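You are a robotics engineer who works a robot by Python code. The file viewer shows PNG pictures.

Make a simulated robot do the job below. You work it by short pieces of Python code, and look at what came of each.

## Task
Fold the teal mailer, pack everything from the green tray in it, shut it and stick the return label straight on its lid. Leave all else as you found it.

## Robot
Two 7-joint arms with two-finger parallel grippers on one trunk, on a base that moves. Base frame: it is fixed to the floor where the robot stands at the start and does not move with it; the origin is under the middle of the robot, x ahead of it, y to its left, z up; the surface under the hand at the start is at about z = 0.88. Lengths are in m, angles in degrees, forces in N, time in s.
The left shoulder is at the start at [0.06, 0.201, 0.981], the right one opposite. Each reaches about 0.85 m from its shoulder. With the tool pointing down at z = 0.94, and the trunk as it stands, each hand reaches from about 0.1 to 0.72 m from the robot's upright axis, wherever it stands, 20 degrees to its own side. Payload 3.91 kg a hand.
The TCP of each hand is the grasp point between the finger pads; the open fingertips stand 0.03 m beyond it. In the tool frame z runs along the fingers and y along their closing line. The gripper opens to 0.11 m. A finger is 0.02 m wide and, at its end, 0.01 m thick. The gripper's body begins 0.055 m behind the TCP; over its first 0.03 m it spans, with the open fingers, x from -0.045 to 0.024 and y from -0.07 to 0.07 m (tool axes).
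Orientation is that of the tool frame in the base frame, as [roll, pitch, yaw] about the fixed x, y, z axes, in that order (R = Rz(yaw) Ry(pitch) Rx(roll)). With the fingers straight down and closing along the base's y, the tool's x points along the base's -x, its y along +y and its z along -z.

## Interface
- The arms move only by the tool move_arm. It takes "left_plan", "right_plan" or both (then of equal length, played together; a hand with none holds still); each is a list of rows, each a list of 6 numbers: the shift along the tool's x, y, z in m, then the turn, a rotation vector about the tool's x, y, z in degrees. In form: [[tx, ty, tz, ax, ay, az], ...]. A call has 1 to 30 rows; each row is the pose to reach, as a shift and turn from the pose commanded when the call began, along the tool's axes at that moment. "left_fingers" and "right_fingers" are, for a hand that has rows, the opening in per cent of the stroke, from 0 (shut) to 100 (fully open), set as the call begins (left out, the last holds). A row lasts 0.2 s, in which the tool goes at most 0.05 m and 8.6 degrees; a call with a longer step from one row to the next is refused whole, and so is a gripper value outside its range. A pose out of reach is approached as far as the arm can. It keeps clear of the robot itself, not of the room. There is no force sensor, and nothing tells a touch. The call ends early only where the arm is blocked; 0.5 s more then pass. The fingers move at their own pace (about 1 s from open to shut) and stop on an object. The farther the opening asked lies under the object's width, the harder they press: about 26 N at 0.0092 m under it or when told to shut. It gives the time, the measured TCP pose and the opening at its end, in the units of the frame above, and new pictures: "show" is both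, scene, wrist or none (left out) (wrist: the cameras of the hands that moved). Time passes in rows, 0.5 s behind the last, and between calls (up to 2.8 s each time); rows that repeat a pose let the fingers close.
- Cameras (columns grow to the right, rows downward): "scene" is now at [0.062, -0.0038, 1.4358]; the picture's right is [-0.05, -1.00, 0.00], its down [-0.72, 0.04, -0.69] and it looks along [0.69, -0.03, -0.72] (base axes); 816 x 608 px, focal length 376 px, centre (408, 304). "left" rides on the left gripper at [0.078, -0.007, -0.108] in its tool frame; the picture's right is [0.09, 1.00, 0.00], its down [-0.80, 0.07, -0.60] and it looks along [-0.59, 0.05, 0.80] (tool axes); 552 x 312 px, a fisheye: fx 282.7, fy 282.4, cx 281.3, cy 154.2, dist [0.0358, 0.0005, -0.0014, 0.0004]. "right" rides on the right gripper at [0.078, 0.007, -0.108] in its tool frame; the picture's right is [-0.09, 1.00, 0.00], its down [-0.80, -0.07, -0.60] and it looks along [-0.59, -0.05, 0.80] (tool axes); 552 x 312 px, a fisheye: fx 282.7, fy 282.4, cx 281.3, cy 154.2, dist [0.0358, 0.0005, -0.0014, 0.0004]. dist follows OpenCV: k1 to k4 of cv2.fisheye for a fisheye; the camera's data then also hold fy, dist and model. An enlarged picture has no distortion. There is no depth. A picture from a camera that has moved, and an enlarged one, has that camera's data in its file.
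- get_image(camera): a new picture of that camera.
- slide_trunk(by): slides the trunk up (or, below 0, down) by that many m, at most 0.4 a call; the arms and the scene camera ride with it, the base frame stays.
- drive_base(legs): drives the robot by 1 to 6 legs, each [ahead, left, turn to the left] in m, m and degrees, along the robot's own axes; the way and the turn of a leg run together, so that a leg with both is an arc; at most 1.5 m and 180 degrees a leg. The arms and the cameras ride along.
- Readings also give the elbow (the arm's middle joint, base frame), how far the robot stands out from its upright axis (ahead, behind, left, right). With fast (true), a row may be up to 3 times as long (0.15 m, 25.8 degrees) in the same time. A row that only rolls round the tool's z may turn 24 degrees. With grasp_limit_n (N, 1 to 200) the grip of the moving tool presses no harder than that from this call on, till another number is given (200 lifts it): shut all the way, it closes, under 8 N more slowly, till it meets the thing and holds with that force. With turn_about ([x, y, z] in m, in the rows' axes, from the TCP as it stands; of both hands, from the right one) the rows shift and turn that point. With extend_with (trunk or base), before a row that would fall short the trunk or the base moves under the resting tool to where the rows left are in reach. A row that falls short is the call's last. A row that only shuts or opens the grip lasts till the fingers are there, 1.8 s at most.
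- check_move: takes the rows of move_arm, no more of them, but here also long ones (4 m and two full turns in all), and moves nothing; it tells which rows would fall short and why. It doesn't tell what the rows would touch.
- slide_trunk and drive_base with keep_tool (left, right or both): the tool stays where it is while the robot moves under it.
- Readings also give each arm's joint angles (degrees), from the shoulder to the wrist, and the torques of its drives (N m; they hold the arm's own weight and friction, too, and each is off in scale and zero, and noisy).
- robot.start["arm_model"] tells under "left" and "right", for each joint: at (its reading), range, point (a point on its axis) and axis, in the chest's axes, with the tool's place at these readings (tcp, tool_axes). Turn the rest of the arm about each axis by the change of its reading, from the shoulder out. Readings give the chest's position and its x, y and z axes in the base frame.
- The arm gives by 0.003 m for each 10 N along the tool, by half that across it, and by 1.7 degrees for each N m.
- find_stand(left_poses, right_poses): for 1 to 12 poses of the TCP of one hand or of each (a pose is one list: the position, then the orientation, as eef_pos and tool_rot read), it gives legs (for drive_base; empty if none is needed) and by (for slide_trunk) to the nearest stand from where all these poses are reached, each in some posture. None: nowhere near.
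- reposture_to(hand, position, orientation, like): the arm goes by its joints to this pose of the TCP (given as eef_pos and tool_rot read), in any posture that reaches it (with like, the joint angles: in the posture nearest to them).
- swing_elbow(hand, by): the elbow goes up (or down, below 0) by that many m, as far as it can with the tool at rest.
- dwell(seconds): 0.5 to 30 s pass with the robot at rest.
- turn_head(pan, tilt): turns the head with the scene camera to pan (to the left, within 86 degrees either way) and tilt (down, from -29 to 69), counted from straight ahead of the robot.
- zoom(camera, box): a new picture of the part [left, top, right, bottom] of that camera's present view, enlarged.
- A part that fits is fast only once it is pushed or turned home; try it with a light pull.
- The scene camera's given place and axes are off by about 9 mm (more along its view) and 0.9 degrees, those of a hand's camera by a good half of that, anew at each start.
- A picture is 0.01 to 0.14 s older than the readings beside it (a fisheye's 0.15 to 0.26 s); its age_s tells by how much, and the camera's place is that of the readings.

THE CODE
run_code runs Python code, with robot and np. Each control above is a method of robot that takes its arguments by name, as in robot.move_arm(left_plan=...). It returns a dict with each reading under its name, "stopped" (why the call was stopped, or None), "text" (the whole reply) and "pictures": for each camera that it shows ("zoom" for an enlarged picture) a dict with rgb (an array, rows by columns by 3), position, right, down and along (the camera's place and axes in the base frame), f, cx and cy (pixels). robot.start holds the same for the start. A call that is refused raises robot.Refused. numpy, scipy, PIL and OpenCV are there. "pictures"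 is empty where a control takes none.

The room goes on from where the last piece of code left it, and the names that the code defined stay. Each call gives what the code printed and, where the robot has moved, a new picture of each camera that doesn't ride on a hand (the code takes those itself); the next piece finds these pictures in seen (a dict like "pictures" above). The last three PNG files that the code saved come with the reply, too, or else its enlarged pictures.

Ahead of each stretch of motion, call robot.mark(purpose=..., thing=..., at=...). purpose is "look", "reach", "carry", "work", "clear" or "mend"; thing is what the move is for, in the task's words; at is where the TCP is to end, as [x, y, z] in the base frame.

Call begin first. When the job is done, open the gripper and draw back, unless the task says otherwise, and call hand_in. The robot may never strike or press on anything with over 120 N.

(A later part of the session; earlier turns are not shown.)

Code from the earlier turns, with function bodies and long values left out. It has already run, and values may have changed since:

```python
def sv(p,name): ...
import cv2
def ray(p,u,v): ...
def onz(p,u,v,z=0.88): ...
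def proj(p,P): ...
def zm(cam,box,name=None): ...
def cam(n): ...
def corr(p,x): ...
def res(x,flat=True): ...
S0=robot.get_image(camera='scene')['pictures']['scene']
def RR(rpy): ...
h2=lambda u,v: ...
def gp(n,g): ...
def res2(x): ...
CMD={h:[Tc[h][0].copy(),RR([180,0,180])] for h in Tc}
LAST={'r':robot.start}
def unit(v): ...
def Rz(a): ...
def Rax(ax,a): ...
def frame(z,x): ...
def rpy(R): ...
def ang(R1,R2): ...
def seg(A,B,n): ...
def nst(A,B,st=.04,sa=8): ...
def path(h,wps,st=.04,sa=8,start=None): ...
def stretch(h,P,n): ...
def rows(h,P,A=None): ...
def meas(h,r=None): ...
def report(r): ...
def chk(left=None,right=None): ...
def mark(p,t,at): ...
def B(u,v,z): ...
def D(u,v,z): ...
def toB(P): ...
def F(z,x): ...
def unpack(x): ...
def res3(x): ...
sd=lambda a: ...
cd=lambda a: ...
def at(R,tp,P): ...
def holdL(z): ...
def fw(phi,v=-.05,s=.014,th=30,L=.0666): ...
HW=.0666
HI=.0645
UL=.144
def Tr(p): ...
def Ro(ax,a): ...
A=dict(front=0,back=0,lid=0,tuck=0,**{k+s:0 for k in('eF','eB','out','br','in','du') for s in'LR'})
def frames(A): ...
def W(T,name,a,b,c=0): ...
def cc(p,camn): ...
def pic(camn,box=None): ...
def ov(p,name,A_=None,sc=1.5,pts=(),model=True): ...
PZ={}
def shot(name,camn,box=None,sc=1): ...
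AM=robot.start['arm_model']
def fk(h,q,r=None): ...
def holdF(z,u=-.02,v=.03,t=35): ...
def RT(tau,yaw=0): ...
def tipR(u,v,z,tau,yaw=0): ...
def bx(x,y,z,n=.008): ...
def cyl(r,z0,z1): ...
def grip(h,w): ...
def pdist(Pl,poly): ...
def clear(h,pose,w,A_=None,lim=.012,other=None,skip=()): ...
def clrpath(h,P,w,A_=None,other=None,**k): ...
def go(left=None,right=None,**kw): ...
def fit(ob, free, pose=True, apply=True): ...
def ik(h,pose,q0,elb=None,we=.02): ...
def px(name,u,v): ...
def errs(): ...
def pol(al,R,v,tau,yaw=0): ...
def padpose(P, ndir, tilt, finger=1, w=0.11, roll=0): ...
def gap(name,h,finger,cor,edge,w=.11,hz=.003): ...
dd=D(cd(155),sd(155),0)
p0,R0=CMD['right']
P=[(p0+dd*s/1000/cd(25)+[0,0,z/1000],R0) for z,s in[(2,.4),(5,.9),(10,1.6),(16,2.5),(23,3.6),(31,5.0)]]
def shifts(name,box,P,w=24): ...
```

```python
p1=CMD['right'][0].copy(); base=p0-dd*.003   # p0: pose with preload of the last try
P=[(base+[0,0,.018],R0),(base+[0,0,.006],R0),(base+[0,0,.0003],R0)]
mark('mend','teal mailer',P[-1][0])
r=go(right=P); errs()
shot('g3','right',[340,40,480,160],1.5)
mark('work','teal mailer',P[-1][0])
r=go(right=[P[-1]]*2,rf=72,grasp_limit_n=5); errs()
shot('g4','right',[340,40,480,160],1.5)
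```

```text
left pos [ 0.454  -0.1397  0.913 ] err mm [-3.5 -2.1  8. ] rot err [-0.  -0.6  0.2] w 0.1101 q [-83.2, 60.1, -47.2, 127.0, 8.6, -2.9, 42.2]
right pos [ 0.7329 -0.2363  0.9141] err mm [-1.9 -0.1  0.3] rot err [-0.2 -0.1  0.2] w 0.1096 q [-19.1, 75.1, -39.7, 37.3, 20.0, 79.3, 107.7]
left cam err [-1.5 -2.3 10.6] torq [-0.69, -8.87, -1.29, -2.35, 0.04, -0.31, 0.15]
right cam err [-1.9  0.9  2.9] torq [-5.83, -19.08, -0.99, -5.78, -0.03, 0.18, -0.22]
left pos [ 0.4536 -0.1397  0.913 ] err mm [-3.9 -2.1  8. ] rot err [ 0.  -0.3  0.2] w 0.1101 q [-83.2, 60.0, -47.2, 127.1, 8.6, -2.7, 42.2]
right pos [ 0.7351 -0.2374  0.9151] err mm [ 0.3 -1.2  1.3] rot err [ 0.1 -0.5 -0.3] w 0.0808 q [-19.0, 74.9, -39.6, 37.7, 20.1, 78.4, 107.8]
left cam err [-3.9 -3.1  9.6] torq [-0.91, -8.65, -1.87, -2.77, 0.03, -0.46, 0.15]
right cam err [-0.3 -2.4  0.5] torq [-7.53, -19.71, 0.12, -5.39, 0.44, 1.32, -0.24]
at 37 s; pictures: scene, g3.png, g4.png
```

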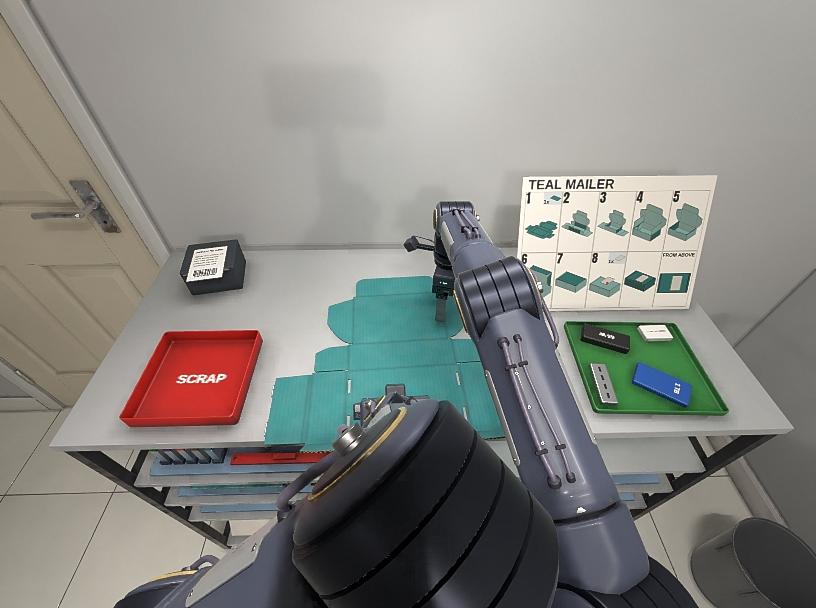

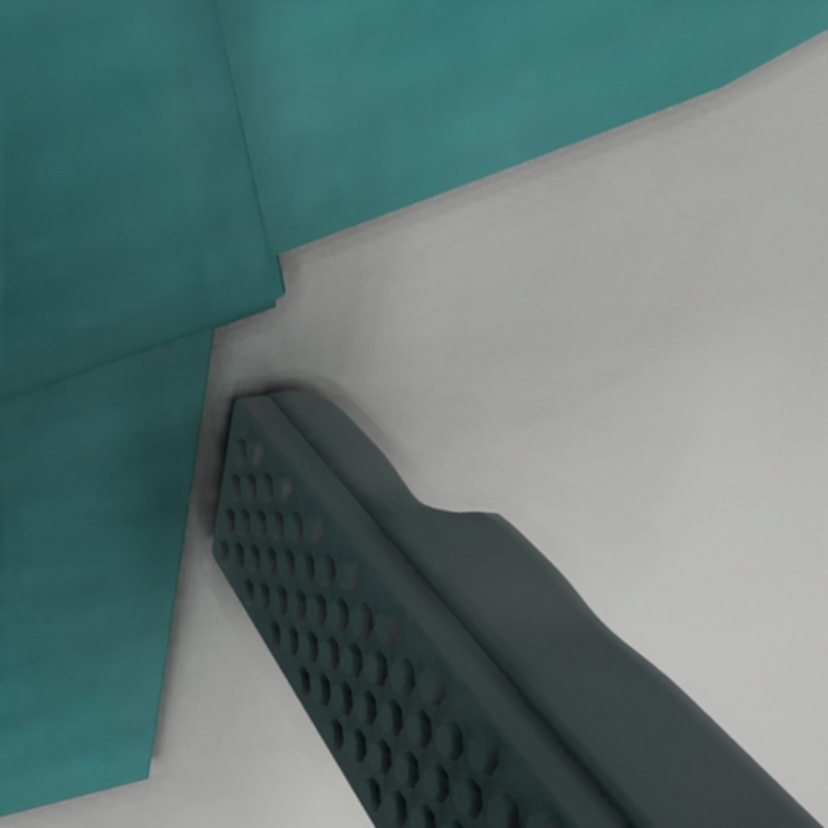

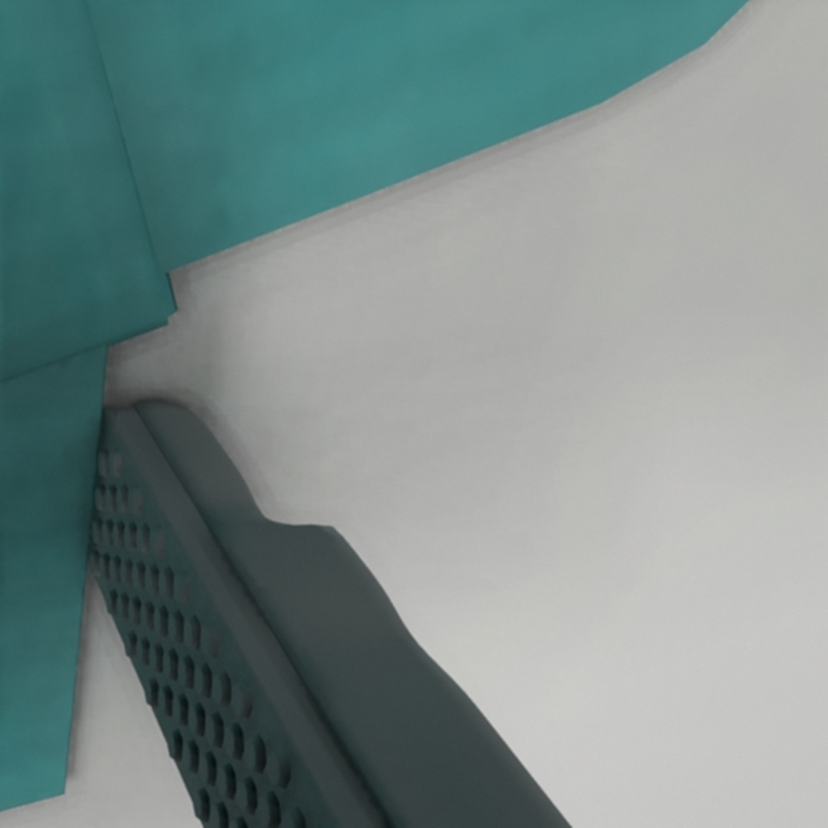

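```python
def jac(h,q,tp=(0,0,.03)):
    r=LAST['r']; m=AM[h]; T=np.eye(4); Rc=np.array(r['chest axes']).T; ax=[]
    for p,a,d in zip(m['point'],m['axis'],np.array(q)-m['at']):
        ax.append(Rc@T[:3,:3]@np.array(a)); T=T@Tr(p)@Ro(a,d)@Tr(-np.array(p))
    p,R,pts=fk(h,q); P=p+R@np.array(tp)
    return np.array([np.cross(a,P-o) for a,o in zip(ax,pts)]),np.array(ax)
def force(h,q,t1,t0):
    J,_=jac(h,q); w=np.array([1,1,1,1,3,3,3.]); d=np.array(t1)-t0
    f=np.linalg.lstsq(J*w[:,None],d*w,rcond=None)[0]; return np.round(f,1),np.round(d-J@f,2)
q=LAST['r']['left_joint angles']
print('pressing after drive vs next call',force('left',q,[-0.91,-7.96,1.91,-0.13,-0.19,0.6,0.04],[-1.08,-9.26,-1.32,-2.18,-0.03,-0.3,0.11]))
print('2 mm more',force('left',q,[-1.61,-8.82,-0.84,-1.95,0.07,-0.14,0.21],[-1.17,-9.63,-1.99,-2.13,0.01,-0.36,0.14]))
print('first hold',force('left',[2.8,48.2,19.8,92.6,-21.7,43.0,-63.0],[-3.16,-10.02,1.86,-2.57,-0.31,-0.06,0.06],[-5.4,-14.74,4.21,-3.76,0.21,-0.23,0.16]))
print('right now',force('right',LAST['r']['right_joint angles'],LAST['r']['right_joint torques'],[-5.6,-19.67,-1.05,-7.21,-0.03,0.17,-0.15]))
shot('g1','scene',[250,240,540,440],1.3)
```

```text
pressing after drive vs next call (array([-3.5, -2.1, -7.5]), array([ 0.33, -0.28,  0.23,  0.34, -0.09, -0.09, -0.07]))
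2 mm more (array([-0.6, -1.5, -3.4]), array([-0.27,  0.25, -0.13, -0.04,  0.09,  0.01,  0.07]))
first hold (array([  1.4,  -0.2, -11.6]), array([ 0.52,  0.27,  0.3 , -0.49,  0.1 ,  0.07, -0.1 ]))
right now (array([-5.4,  1.6,  1.8]), array([-0.36, -0.39,  0.08,  0.99, -0.03, -0.11, -0.09]))
at 37 s; pictures: g1.png
```

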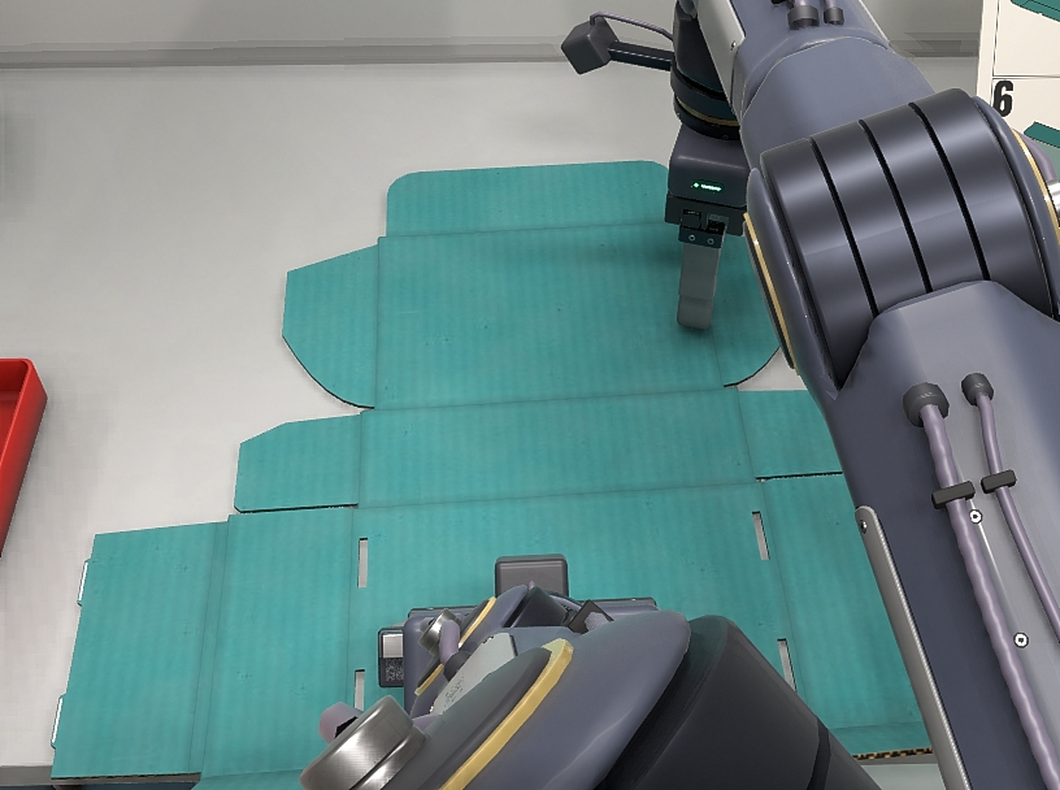

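```python
tL0=[-1.17,-9.63,-1.99,-2.13,0.01,-0.36,0.14]
CMD['left'][0]=CMD['left'][0]+np.array([-.0016,-.0025,.0056])   # the drive reset the aim to the measured pose
pl,Rl=CMD['left']; pr,Rr=CMD['right']
mark('mend','teal mailer',pl+[0,0,-.011])
r=go([(pl+[0,0,-.004],Rl),(pl+[0,0,-.008],Rl),(pl+[0,0,-.011],Rl)],[(pr+[0,0,-.0012],Rr)]*3); errs()
print(force('left',r['left_joint angles'],r['left_joint torques'],tL0))
mark('work','teal mailer',pr)
r=go(right=[tuple(CMD['right'])]*2,rf=48,grasp_limit_n=7); errs()
print(force('right',r['right_joint angles'],r['right_joint torques'],[-5.6,-19.67,-1.05,-7.21,-0.03,0.17,-0.15]))
shot('g4','right',[320,60,420,160],1.5)
```

```text
left pos [ 0.4544 -0.14    0.9114] err mm [-1.5  0.1 11.8] rot err [ 0.1 -1.1  0.2] w 0.1101 q [-83.4, 60.8, -47.2, 127.1, 9.0, -3.8, 42.4]
right pos [ 0.7347 -0.2373  0.9147] err mm [-0.1 -1.1  2.1] rot err [-0.1 -0.9 -0.2] w 0.0812 q [-18.9, 75.2, -39.6, 37.5, 20.1, 78.1, 107.9]
left cam err [-2.1  0.2 13.6] torq [2.17, -1.81, 4.39, 0.92, 0.02, 1.44, 0.33]
right cam err [ 0.7 -1.1  1.2] torq [-7.51, -17.08, 0.82, -4.86, 0.81, 1.75, -0.21]
(array([  7.6,  -3.8, -35.3]), array([-0.3 ,  0.33, -0.  ,  0.44,  0.22, -0.12,  0.19]))
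left pos [ 0.4544 -0.14    0.9114] err mm [-1.5  0.1 11.8] rot err [ 0.1 -1.1  0.2] w 0.1101 q [-83.5, 60.8, -47.3, 127.2, 9.0, -3.7, 42.4]
right pos [ 0.7359 -0.2375  0.9127] err mm [ 1.1 -1.3  0.1] rot err [-0.3 -0.8 -0.2] w 0.0785 q [-18.7, 75.4, -39.6, 36.8, 20.0, 78.7, 108.0]
left cam err [-2.1  0.2 13.6] torq [2.63, -2.6, 4.01, 0.53, -0.09, 1.37, 0.23]
right cam err [ 0.3 -2.3  2.5] torq [-8.19, -18.14, 0.97, -4.43, 0.8, 2.38, -0.26]
(array([-10. ,   2.7,   1.2]), array([-0.27, -0.25,  0.03,  0.67, -0.03, -0.07, -0.11]))
at 45 s; pictures: scene, g4.png
```

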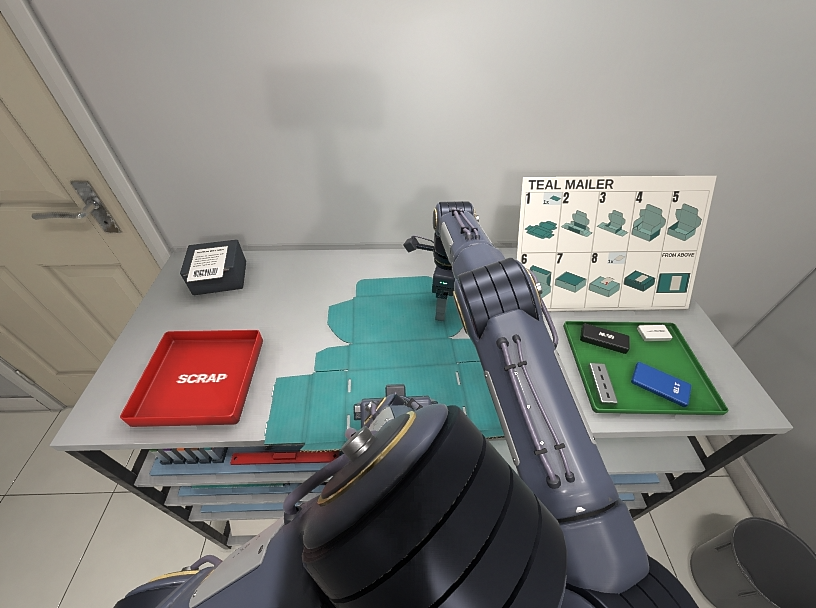

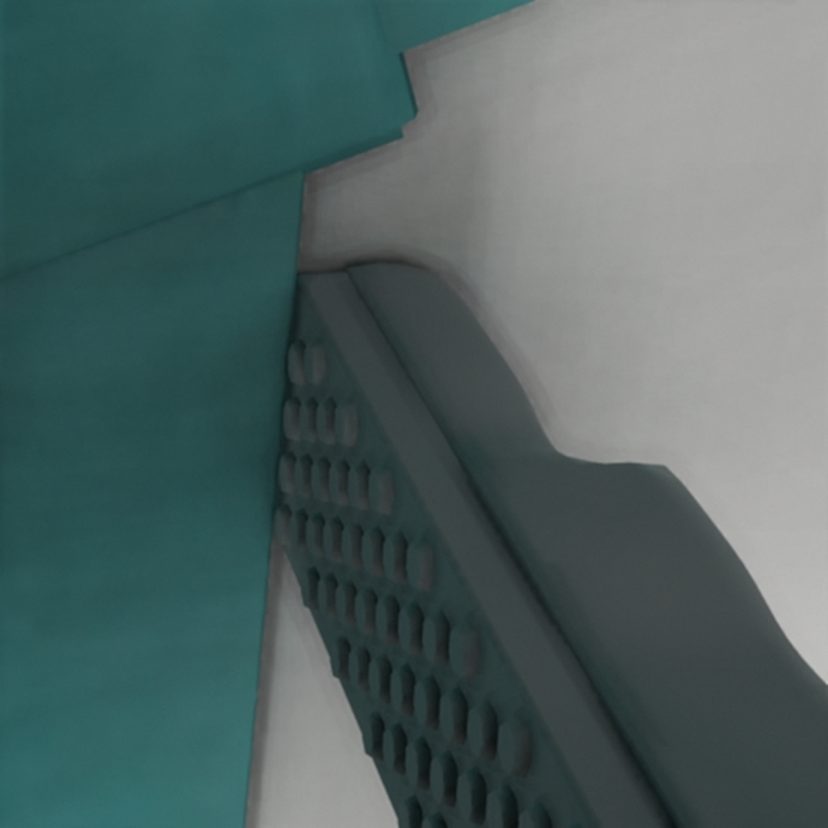

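```python
pr,Rr=CMD['right']
P=[(pr+D(-s/1000,0,z/1000),Rr) for z,s in[(3,0),(7,.2),(12,.6),(19,1.4),(27,2.6),(36,4.5)]]
mark('work','teal mailer',P[-1][0])
r=go(right=P); errs()
print(force('right',r['right_joint angles'],r['right_joint torques'],[-5.6,-19.67,-1.05,-7.21,-0.03,0.17,-0.15]))
shot('g4','right',[240,20,440,200],1.5)
```

```text
left pos [ 0.4544 -0.14    0.9114] err mm [-1.5  0.1 11.8] rot err [ 0.1 -1.2  0.2] w 0.1101 q [-83.5, 60.8, -47.3, 127.2, 9.0, -3.7, 42.4]
right pos [ 0.7325 -0.2385  0.9488] err mm [ 2.2 -1.7  0.2] rot err [-0.2 -0.8 -0.3] w 0.0783 q [-20.1, 72.1, -39.9, 37.2, 19.3, 81.7, 108.3]
left cam err [-2.   0.2 13.8] torq [2.41, -3.01, 3.94, 0.77, -0.08, 1.43, 0.23]
right cam err [ 2.2 -1.6  1.7] torq [-8.38, -17.57, 0.95, -3.66, 0.81, 2.58, -0.28]
(array([-11. ,   2.8,  -0.1]), array([-0.54, -0.28, -0.12,  0.92, -0.05, -0.1 , -0.13]))
at 49 s; pictures: scene, g4.png
```

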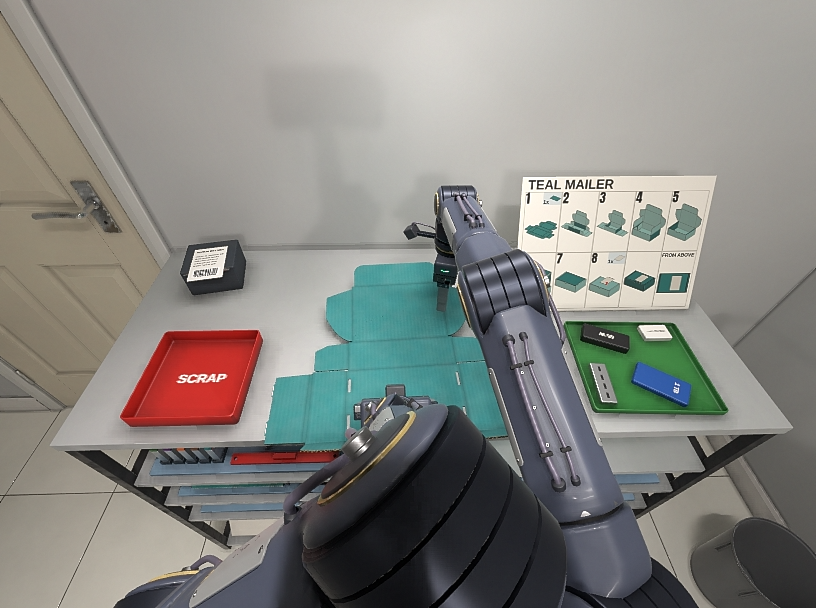

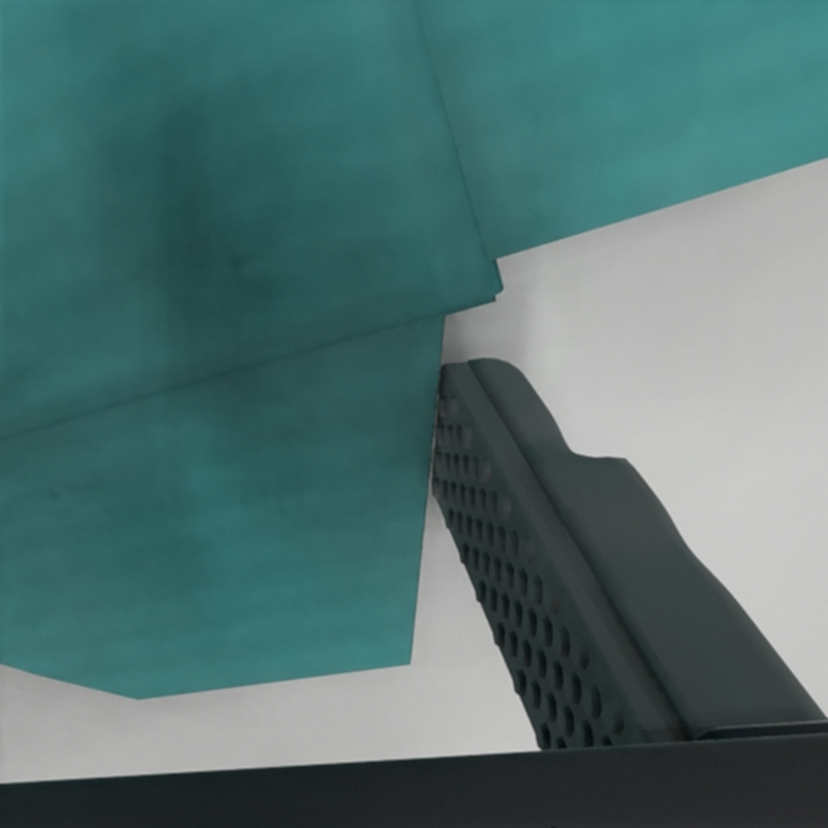

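```python
fit([('g1','inL',-.0682,HI,51,777),('g1','inL',.0682,HI,95,534),('g1','duL',.1175,.059,287,272),('g1','duL',.063,.059,282,336),('g1','lid',UL,.105,379,237),('g1','eBL',.049,.0693,241,443),('g1','base',.0392,-.1095,760,535),('g1','base',.0392,.1095,363,563)],[])
def padR(ndir,tilt,finger=1,roll=0): return padpose(np.zeros(3),ndir,tilt,finger,roll=roll)[1]
w=.0783; pr,Rr=CMD['right']; Cin=toB(pr+Rr@np.array([.0095,w/2,.03])); print(Cin,ang(Rr,padR(160.5,4.5)))
Hh=np.array([.1416,0,.003]); rho=np.hypot(*(Cin-Hh)[[0,2]]); ps0=np.degrees(np.arctan2(Cin[2]-.003,Cin[0]-.1416)); print(rho,ps0)
def arc(c,ps,dr=0): 
    rh=np.hypot(*(c-Hh)[[0,2]])+dr; return B(.1416+rh*cd(ps),c[1],.003+rh*sd(ps))
P=[at(padR(y,t,1,l),(.0095,w/2,.03),arc(Cin,ps0+dp,.0005)) for dp,y,l,t in[(3,166,5,5),(6,169,12,6),(9,169,19,7),(12,166,25,8),(14,162,25,9)]]
tpo=(-.0095,w/2,.026); Co=toB(P[-1][0]+P[-1][1]@np.array(tpo)); ps1=np.degrees(np.arctan2(Co[2]-.003,Co[0]-.1416)); print(Co,ps1)
P+=[at(padR(y,t,1,l),tpo,arc(Co,ps1+dp,dr)) for dp,dr,y,l,t in[(4,0,156,25,10),(9,0,154,25,11),(15,-.002,155,24,13),(22,-.005,157,22,15)]]
chk(right=P)
for p in P[3::2]: q,er,pts=ik('right',p,np.array(LAST['r']['right_joint angles'])); print(np.round(q),er,pts[5])
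S=pic('scene'); print([onz(S,523,176,z) for z in(1.08,1.12,1.16)],onz(S,517,311,.88))
```

```text
shift mm,deg [-11.2   3.5  -0.5] {} res mm [-0.3  0.2  0.   0.2  0.1 -0.3 -0.2 -0.3  0.1  0.4 -0.5  0.1  0.8 -0.  -0.  -0.5]
{'c': array([ 0.4856, -0.1567,  0.8797]), 'yaw': 6.814185027946749}
[ 0.2712 -0.1115  0.0359] 0.49705784423305
0.13374521080161916 14.259614741217057
[ 0.2533 -0.1292  0.0622] 27.91765819840659
every row is in reach
[-11.  62. -29.  47.  32.  78.  92.] 7.87031829466997e-09 [ 0.7359 -0.3422  1.1545]
[-13.  59. -31.  53.  34.  75. 101.] 9.777883385448458e-09 [ 0.7204 -0.3401  1.1665]
[-15.  57. -32.  54.  34.  78. 103.] 9.226543080632782e-09 [ 0.7151 -0.3416  1.1857]
[array([ 1.0001, -0.4259,  1.08  ]), array([ 0.9236, -0.4037,  1.12  ]), array([ 0.847 , -0.3815,  1.16  ])] [ 0.7293 -0.4109  0.88  ]
at 53 s; pictures: scene
```

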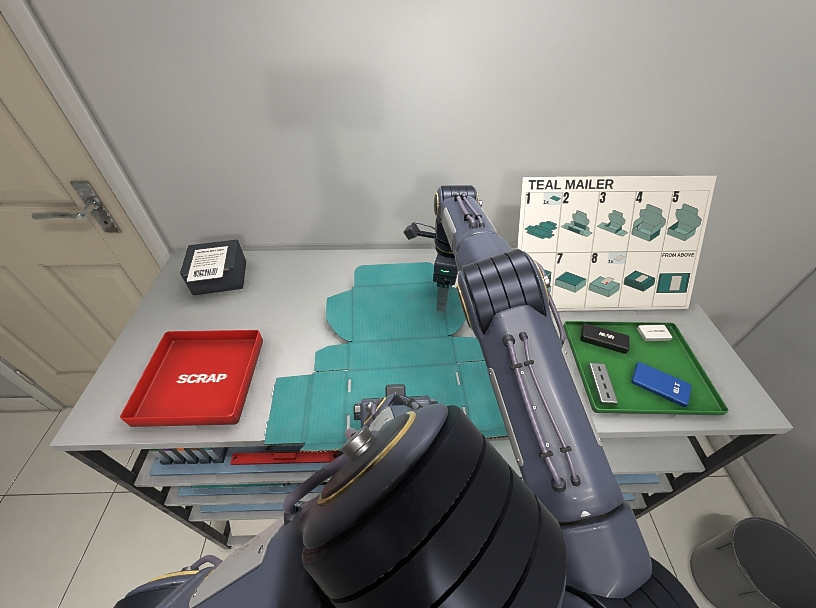

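```python
def tri(rays):
    Aa=sum(np.eye(3)-np.outer(d,d) for o,d in rays); b=sum((np.eye(3)-np.outer(d,d))@o for o,d in rays); X=np.linalg.solve(Aa,b)
    return X,[round(float(np.linalg.norm(np.cross(X-o,d)))*1000,1) for o,d in rays]
TR,e=tri([ray(cc(S0,'scene'),754,102),ray(S,718,176)]); TL=onz(S,523,176,TR[2]); print(TR,e,TL)
BL=onz(S,517,311,.88)
dmin=min(np.linalg.norm(np.linspace(BL,TL,30)-(p[0]-p[1][:,2]*s),axis=1).min() for p in P for s in(.08,.12,.16,.205)); print(dmin)
if dmin>.075:
    mark('work','teal mailer',P[-1][0])
    r=go(right=P); errs()
    print(force('right',r['right_joint angles'],r['right_joint torques'],[-5.6,-19.67,-1.05,-7.21,-0.03,0.17,-0.15]))
    shot('g4','right',[240,20,440,200],1.5); shot('g1','scene',[290,200,530,400])
```

```text
[ 0.9017 -0.8107  1.1435] [1.7, 1.7] [ 0.8786 -0.3907  1.1435]
0.1349145164066097
left pos [ 0.4543 -0.1401  0.9113] err mm [-1.6  0.  11.7] rot err [ 0.1 -1.6  0.3] w 0.1101 q [-83.7, 60.7, -47.5, 127.2, 9.0, -3.7, 42.4]
right pos [ 0.6874 -0.2514  1.0121] err mm [-2.1 -0.1 -0.4] rot err [-0.1  0.   0. ] w 0.0535 q [-15.9, 56.0, -32.9, 54.0, 32.3, 82.5, 103.3]
left cam err [-0.7 -1.  14.2] torq [2.49, -1.88, 4.73, 0.98, -0.03, 1.76, 0.28]
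right cam err [-3.9 -1.6  1.3] torq [-5.85, -18.55, -0.03, -6.91, 0.44, 0.14, -0.17]
(array([ 0.2,  2.3, -1.5]), array([ 0.62,  0.01,  0.19,  0.02,  0.12,  0.03, -0.02]))
at 57 s; pictures: scene, g4.png, g1.png
```

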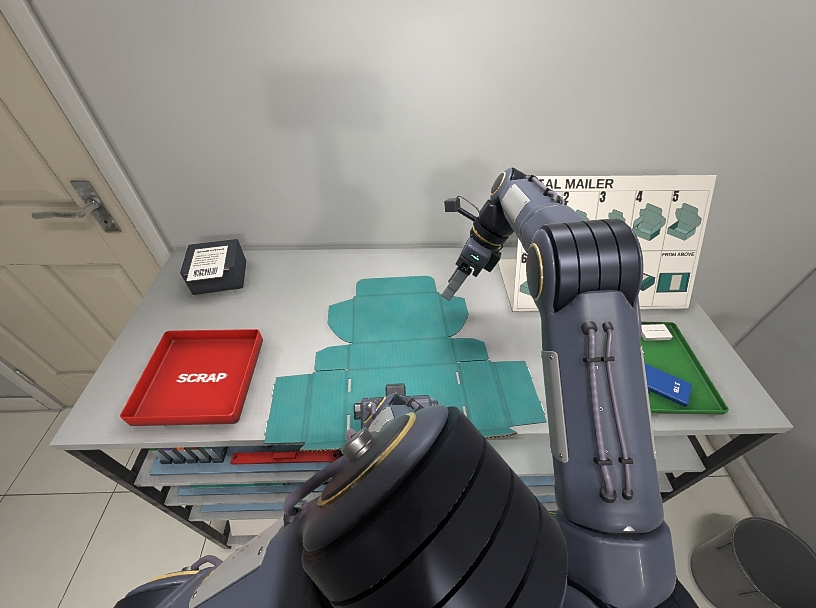

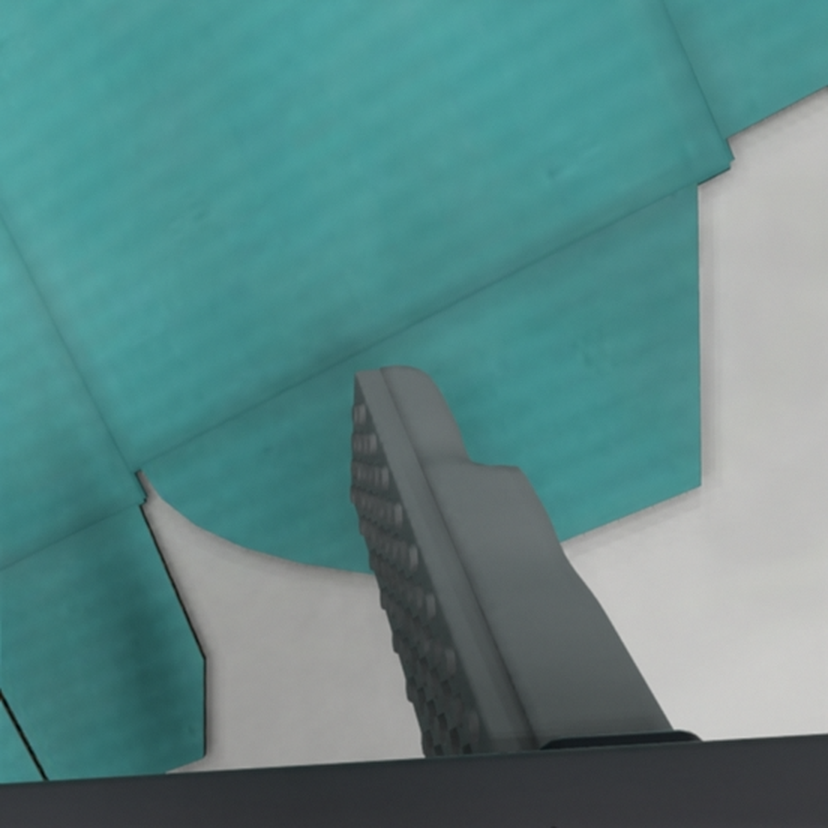

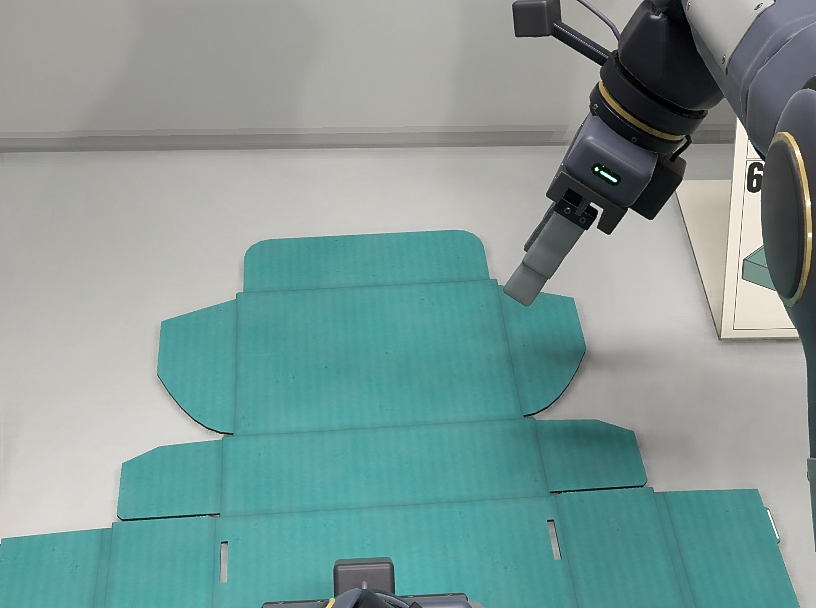

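```python
ob=[('g1','duL',.1175,.059,161,321),('g1','duL',.063,.059,157,373),('g1','lid',UL,.105,237,293),('g1','lid',UL,-.105,497,280),('g1','duR',.1175,-.059,574,297),('g1','duR',.063,-.059,586,348),('g1','eBL',.049,.0693,122,463),('g1','eBR',.049,-.0693,634,431),('g1','base',.0392,-.1095,554,540),('g1','base',.0392,.1095,224,562),('g1','inR',.0682,-HI,758,489),
('g4','duR',.1175,-.059,702,486),('g4','duR',.137,0,698,185),('g4','eBR',.049,-.0693,207,753),('g4','eBR',.0615,-.044,206,657)]
fit(ob,['back','lid','duR'],apply=False)
for nm,a,b in[('duR tip',('g1',574,297),('g4',702,486)),('lid corner',('g1',497,280),('g4',733,160)),('ear',('g1',634,431),('g4',207,753)),('ear2',('g1',598,420),('g4',206,657))]:
    X,e=tri([ray(*px(*a)),ray(*px(*b))]); print(nm,toB(X),e)
shot('g2','scene',[420,270,480,345]); shot('g3','right',[380,40,460,150],1.5)
```

```text
shift mm,deg [ 0.2 -0.1 -0.1] {'back': -0.4, 'lid': 0.4, 'duR': 1.6} res mm [ 0.2 -0.  -0.3  0.7  0.4 -0.1 -0.1 -0.6  0.6  0.2  1.4  0.   0.  -0.3  0.4  0.2  0.2 -0.9 -0.3 -0.9  0.1 -0.2  0.4 -0.7 -1.5 -1.  -0.3  0.3 -0.4 -0.3]
duR tip [ 0.2585 -0.1641  0.0051] [0.5, 0.5]
lid corner [ 0.287  -0.1056  0.0004] [0.2, 0.2]
ear [ 0.1243 -0.1827  0.0025] [0.1, 0.1]
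ear2 [ 0.1364 -0.1585  0.0022] [0.3, 0.3]
at 57 s; pictures: g2.png, g3.png
```

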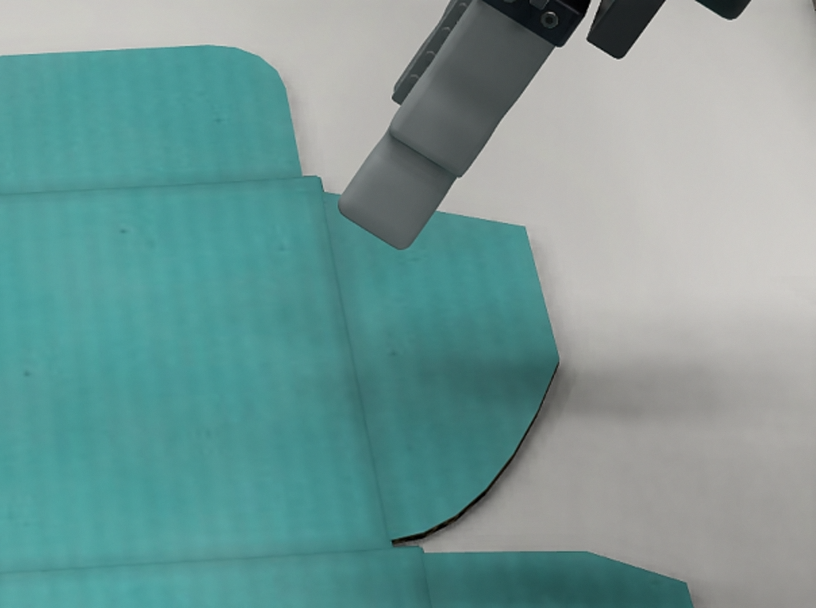

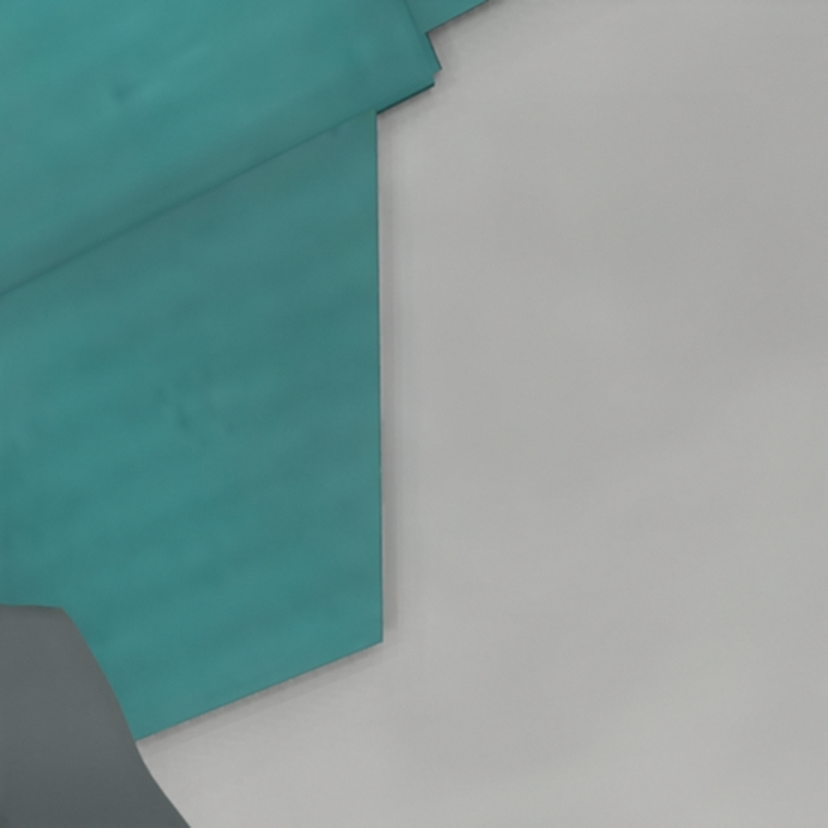

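```python
A['duR']=1.6
w=.09
st=padpose(B(.236,-.170,.0003),90,4,finger=-1,w=w); pre=(st[0]+[0,0,.012],st[1])
P=path('right',[pre],st=.03)+path('right',[st],st=.006,start=pre)
clrpath('right',P,w,lim=.004); chk(right=P)
mark('mend','teal mailer',st[0])
r=go(right=P,rf=82); errs()
shot('g3','right',[130,60,250,170],1.5)
```

```text
right 16 {'f+:lid': 4, 'f-:table': 0}
every row is in reach
left pos [ 0.4544 -0.1401  0.9113] err mm [-1.5  0.  11.7] rot err [ 0.1 -1.6  0.3] w 0.1101 q [-83.7, 60.7, -47.5, 127.2, 9.0, -3.7, 42.4]
right pos [ 0.7332 -0.2553  0.9134] err mm [-1.9 -0.3  0.3] rot err [-0.1 -0.1 -0.2] w 0.0906 q [-13.0, 67.1, -20.5, 46.7, 2.9, 68.9, 2.0]
left cam err [-0.6 -1.1 14.2] torq [2.75, -1.76, 4.73, 1.03, -0.06, 1.71, 0.28]
right cam err [-2.9 -0.2  0. ] torq [-6.46, -19.39, 0.23, -6.7, 0.05, 0.01, -0.12]
at 61 s; pictures: scene, g3.png
```

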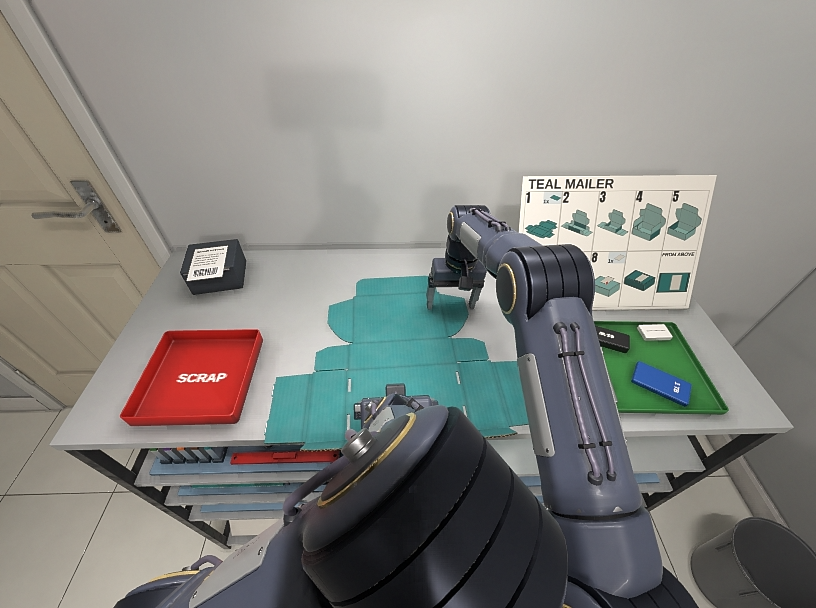

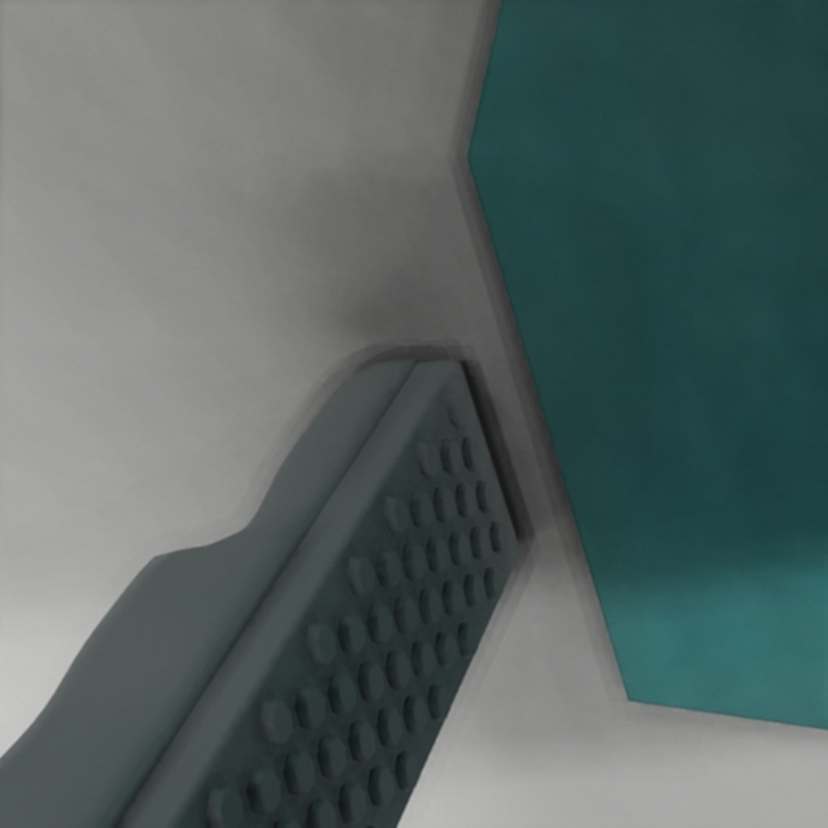

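```python
gap('g3','right',-1,[(460,362),(518,538)],[(468,156),(547,425),(628,700)],w=.0906,hz=.004)
pr,Rr=CMD['right']; 
mark('work','teal mailer',pr)
r=go(right=[(pr+D(0,.002,-.001),Rr),(pr+D(0,.003,-.001),Rr),(pr+D(0,.003,-.001),Rr)],rf=52,grasp_limit_n=4); errs()
print(force('right',r['right_joint angles'],r['right_joint torques'],[-6.46,-19.39,0.23,-6.7,0.05,0.01,-0.12]))
shot('g3','right',[170,80,250,160],1.5)
```

```text
corners in tool [array([  8.6, -46. ,  29.9]), array([ -9.1, -45.9,  30. ])]
along x 27.3 gap 6.8 [ 0.206  -0.164   0.0044]
along x 4.1 gap 6.8 [ 0.2292 -0.1641  0.0044]
along x -25.5 gap 6.8 [ 0.2588 -0.1641  0.0044]
pad [ 0.2332 -0.1709  0.0004]
left pos [ 0.4544 -0.1401  0.9113] err mm [-1.5  0.  11.7] rot err [ 0.1 -1.6  0.3] w 0.1101 q [-83.6, 60.7, -47.5, 127.2, 9.0, -3.7, 42.4]
right pos [ 0.7319 -0.255   0.914 ] err mm [-2.8 -3.   1.9] rot err [-0.4 -0.  -0.2] w 0.0784 q [-13.2, 67.4, -20.7, 46.3, 2.7, 69.2, 2.1]
left cam err [-0.5 -1.1 14.1] torq [2.75, -1.9, 5.22, 0.87, -0.07, 1.59, 0.27]
right cam err [-2.4 -2.1  1.3] torq [-7.86, -18.19, 2.47, -6.13, 1.13, -0.01, -0.22]
(array([-0.6,  4.3, -1.4]), array([ 0.72, -0.31,  0.37,  0.16,  0.15, -0.02, -0.1 ]))
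at 64 s; pictures: scene, g3.png
```

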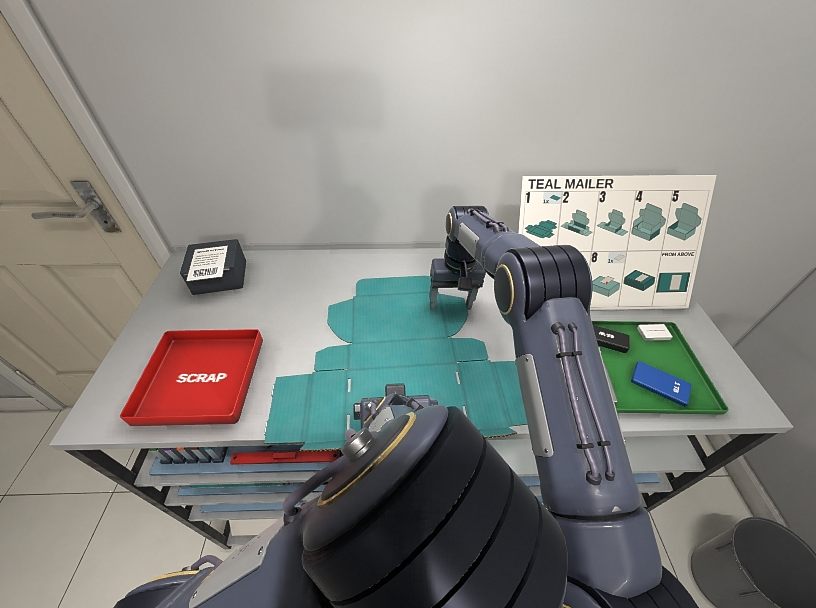

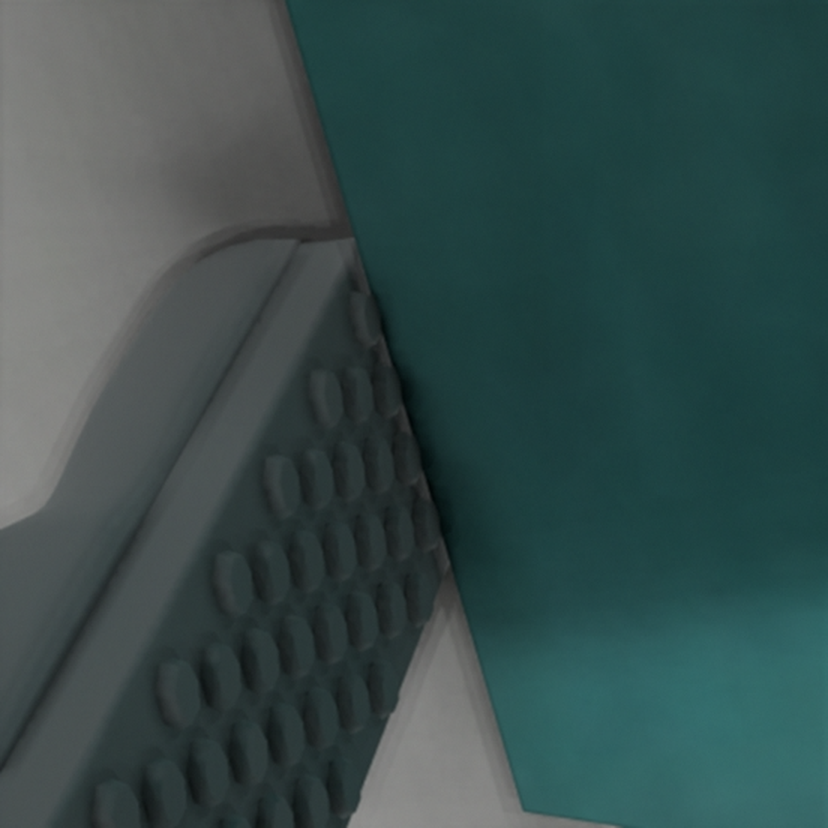

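```python
w=.0784; pr,Rr=CMD['right']; tp=(0,-w/2,.03); c0=toB(pr+Rr@np.array(tp)); print(c0)
hv=np.array([c0[0],c0[1]+.059,c0[2]+.003])
def farc(ps,dr): 
    d=np.array([0,-.059,-.003]); d=d*(1+dr/.059); return B(*(hv+Rax((-1,0,0),ps)@d))
P=[at(padR(90,t,-1),tp,farc(ps,dr)) for ps,t,dr in[(3,4,0),(7,4,0),(12,6,0),(18,9,0),(25,13,0),(32,18,-.0005),(39,23,-.002),(46,27,-.006),(52,30,-.013)]]
print([np.round(toB(p[0]+p[1]@np.array(tp)),4) for p in P[::4]])
mark('work','teal mailer',P[-1][0])
r=go(right=P); errs()
shot('g3','right',[130,20,400,220],1.5); shot('g1','scene',[370,230,530,380])
```

```text
[ 0.236  -0.1612 -0.0003]
[array([ 0.236 , -0.1613,  0.0028]), array([ 0.236 , -0.157 ,  0.0249]), array([ 0.236 , -0.1324,  0.0375])]
left pos [ 0.4549 -0.14    0.9113] err mm [-1.   0.1 11.7] rot err [ 0.2 -1.5  0.8] w 0.1101 q [-83.8, 60.9, -47.6, 127.1, 9.3, -3.5, 42.6]
right pos [ 0.7332 -0.2422  0.9648] err mm [-0.2 -0.8  2. ] rot err [-0.2 -0.1 -0. ] w 0.0645 q [-2.1, 62.4, -7.3, 44.6, 16.7, 74.8, -7.6]
left cam err [-0.9  0.1 14. ] torq [2.18, -2.38, 5.32, 1.35, -0.21, 1.76, 0.1]
right cam err [-1.1 -1.4  2. ] torq [-7.34, -19.99, 2.51, -6.95, 1.0, 0.17, -0.16]
at 67 s; pictures: scene, g3.png, g1.png
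```

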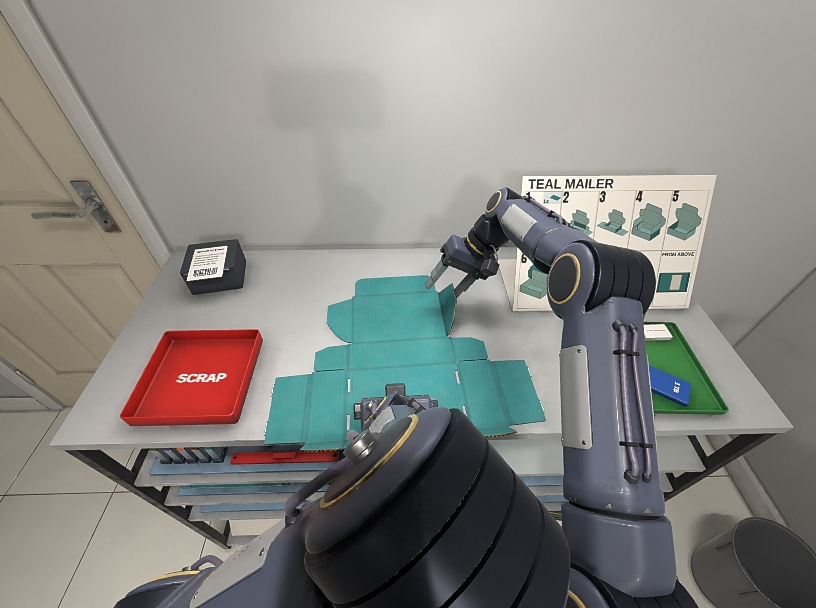

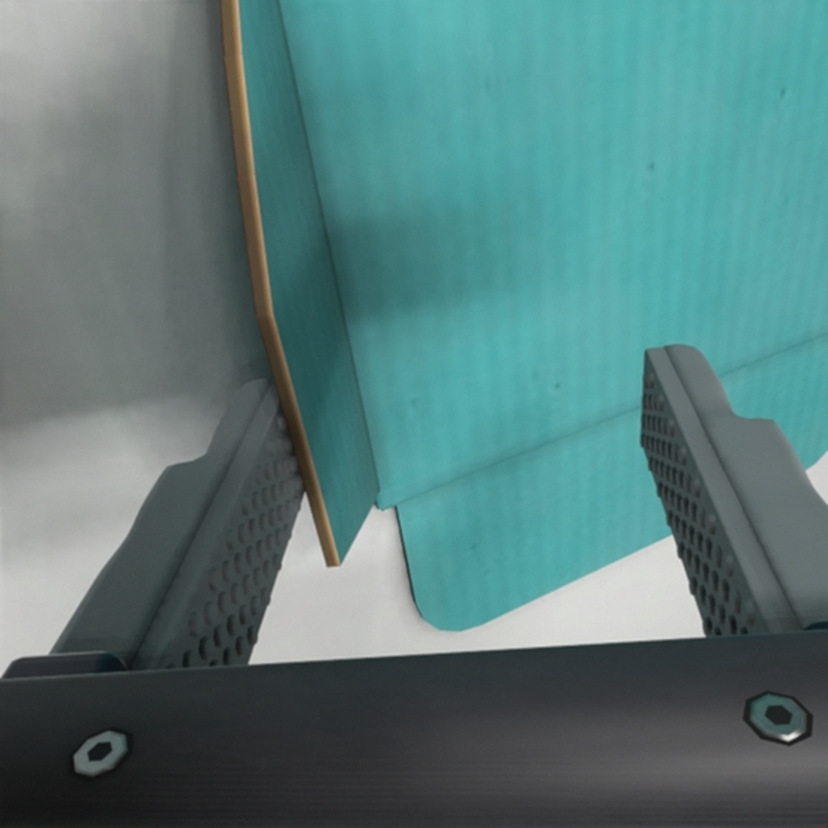

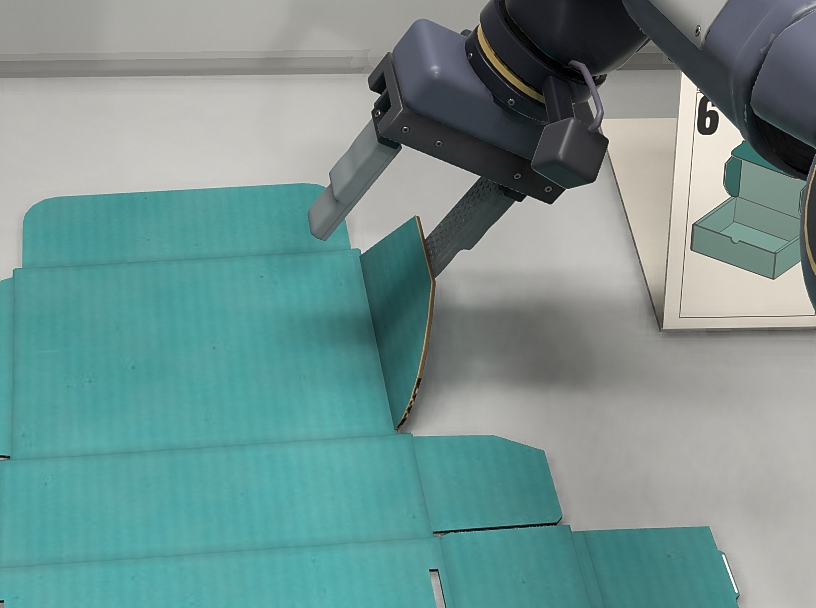

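```python
fit([('g1','lid',UL,.105,15,268),('g1','lid',UL,-.105,359,250),('g1','eBR',.049,-.0693,545,450),('g1','base',.0392,-.1095,438,592),('g1','inR',.0682,-HI,709,526),('g1','duR',.1175,-.059,416,217),('g1','duR',.063,-.059,432,280),('g3','duR',.1175,-.059,341,566),('g3','duR',.063,-.059,272,314)][:3]+[('g1','inR',.0682,-HI,709,526),('g1','duR',.1175,-.059,416,217),('g1','duR',.063,-.059,432,280),('g3','duR',.1175,-.059,341,566),('g3','duR',.063,-.059,272,314),('g3','lid',UL,-.105,381,508)],['duR'])
def onpanel(A_,pn,a,b,c,zl,xl,tp=(0,0,.03)):
    T=frames(A_)[pn]; R=frame(D(*(T[:3,:3]@np.array(zl,float))),D(*(T[:3,:3]@np.array(xl,float))))
    return at(R,tp,B(*(T@np.array([a,b,c,1]))[:3]))
def st_(**k): d=dict(A); d.update(k); return d
def pin(A_): return onpanel(A_,'duR',.094,-.012,-.0015,(-sd(10),cd(10),0),(-1,0,0))
def chain(t1): return st_(back=t1,lid=float(np.interp(t1,[0,45,85,155],[0,24,0,-44])),duR=float(np.interp(t1,[0,20,110,155],[62,62,5,0])))
q=np.array(LAST['r']['right_joint angles']); Lp=meas('left')
T1=[0,10,20,35,50,65,80,95,110,125,140,155]
for t1 in T1:
    p=pin(chain(t1)); q,er,pts=ik('right',p,q)
    print(t1,np.round(q),round(er,4),pts[5],{k:v for k,v in clear('right',p,.003,chain(t1),lim=.015,other=('left',Lp,.11)).items() if k[0]!='f'},{k:v for k,v in clear('left',Lp,.11,chain(t1),lim=.02).items() if 'base' not in k and 'table' not in k})
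chk(right=[pin(chain(t)) for t in T1])
```

```text
shift mm,deg [1.7 0.7 0.2] {'duR': 62.9} res mm [-0.3 -0.3  0.7 -1.3 -0.3 -0.3 -0.  -0.4  1.7 -2.5  1.9  0.4  0.9 -0.4  1.2 -1.8  0.8 -1.2]
{'c': array([ 0.4873, -0.156 ,  0.8797]), 'yaw': 7.057718675649332}
0 [ 1. 81. -8. 14. 15. 96. -6.] 0.0 [ 0.7888 -0.341   1.0969] {} {'body:front': 17}
10 [ -2.  59.  -7.  52.  15.  68. -16.] 0.0 [ 0.7268 -0.3486  1.1365] {} {'body:front': 17}
20 [ -1.  45.  -3.  74.  16.  46. -26.] 0.0 [ 0.6577 -0.3572  1.1585] {} {'body:front': 17}
35 [ 25.  36.  27.  96.  27.  24. -59.] 0.0 [ 0.5728 -0.4018  1.1434] {} {'body:front': 17}
50 [ 54.  44.  58. 106.  25.  18. -84.] 0.0 [ 0.528  -0.4372  1.1149] {} {'body:front': 17}
65 [ 60.  49.  62. 105.  23.  28. -91.] 0.0 [ 0.5291 -0.462   1.1044] {} {'body:front': 17}
80 [ 63.  52.  65. 103.  20.  38. -98.] 0.0 [ 0.5337 -0.4808  1.0941] {} {'body:front': 17}
95 [  64.   55.   66.  100.   16.   49. -103.] 0.0 [ 0.5419 -0.4929  1.0852] {} {'body:front': 17}
110 [  63.   57.   66.   98.   12.   58. -108.] 0.0 [ 0.5524 -0.4983  1.0783] {} {'body:front': 17}
125 [  67.   58.   67.  102.   10.   57. -114.] 0.0 [ 0.5314 -0.5013  1.068 ] {} {'body:front': 17}
140 [  71.   60.   68.  105.    7.   57. -120.] 0.0 [ 0.513  -0.5039  1.0541] {} {'body:front': 17}
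155 [  73.   62.   68.  108.    4.   56. -126.] 0.0 [ 0.4981 -0.5058  1.0373] {} {'body:front': 17, 'body:lid': 11}
every row is in reach
at 67 s; pictures: scene
```

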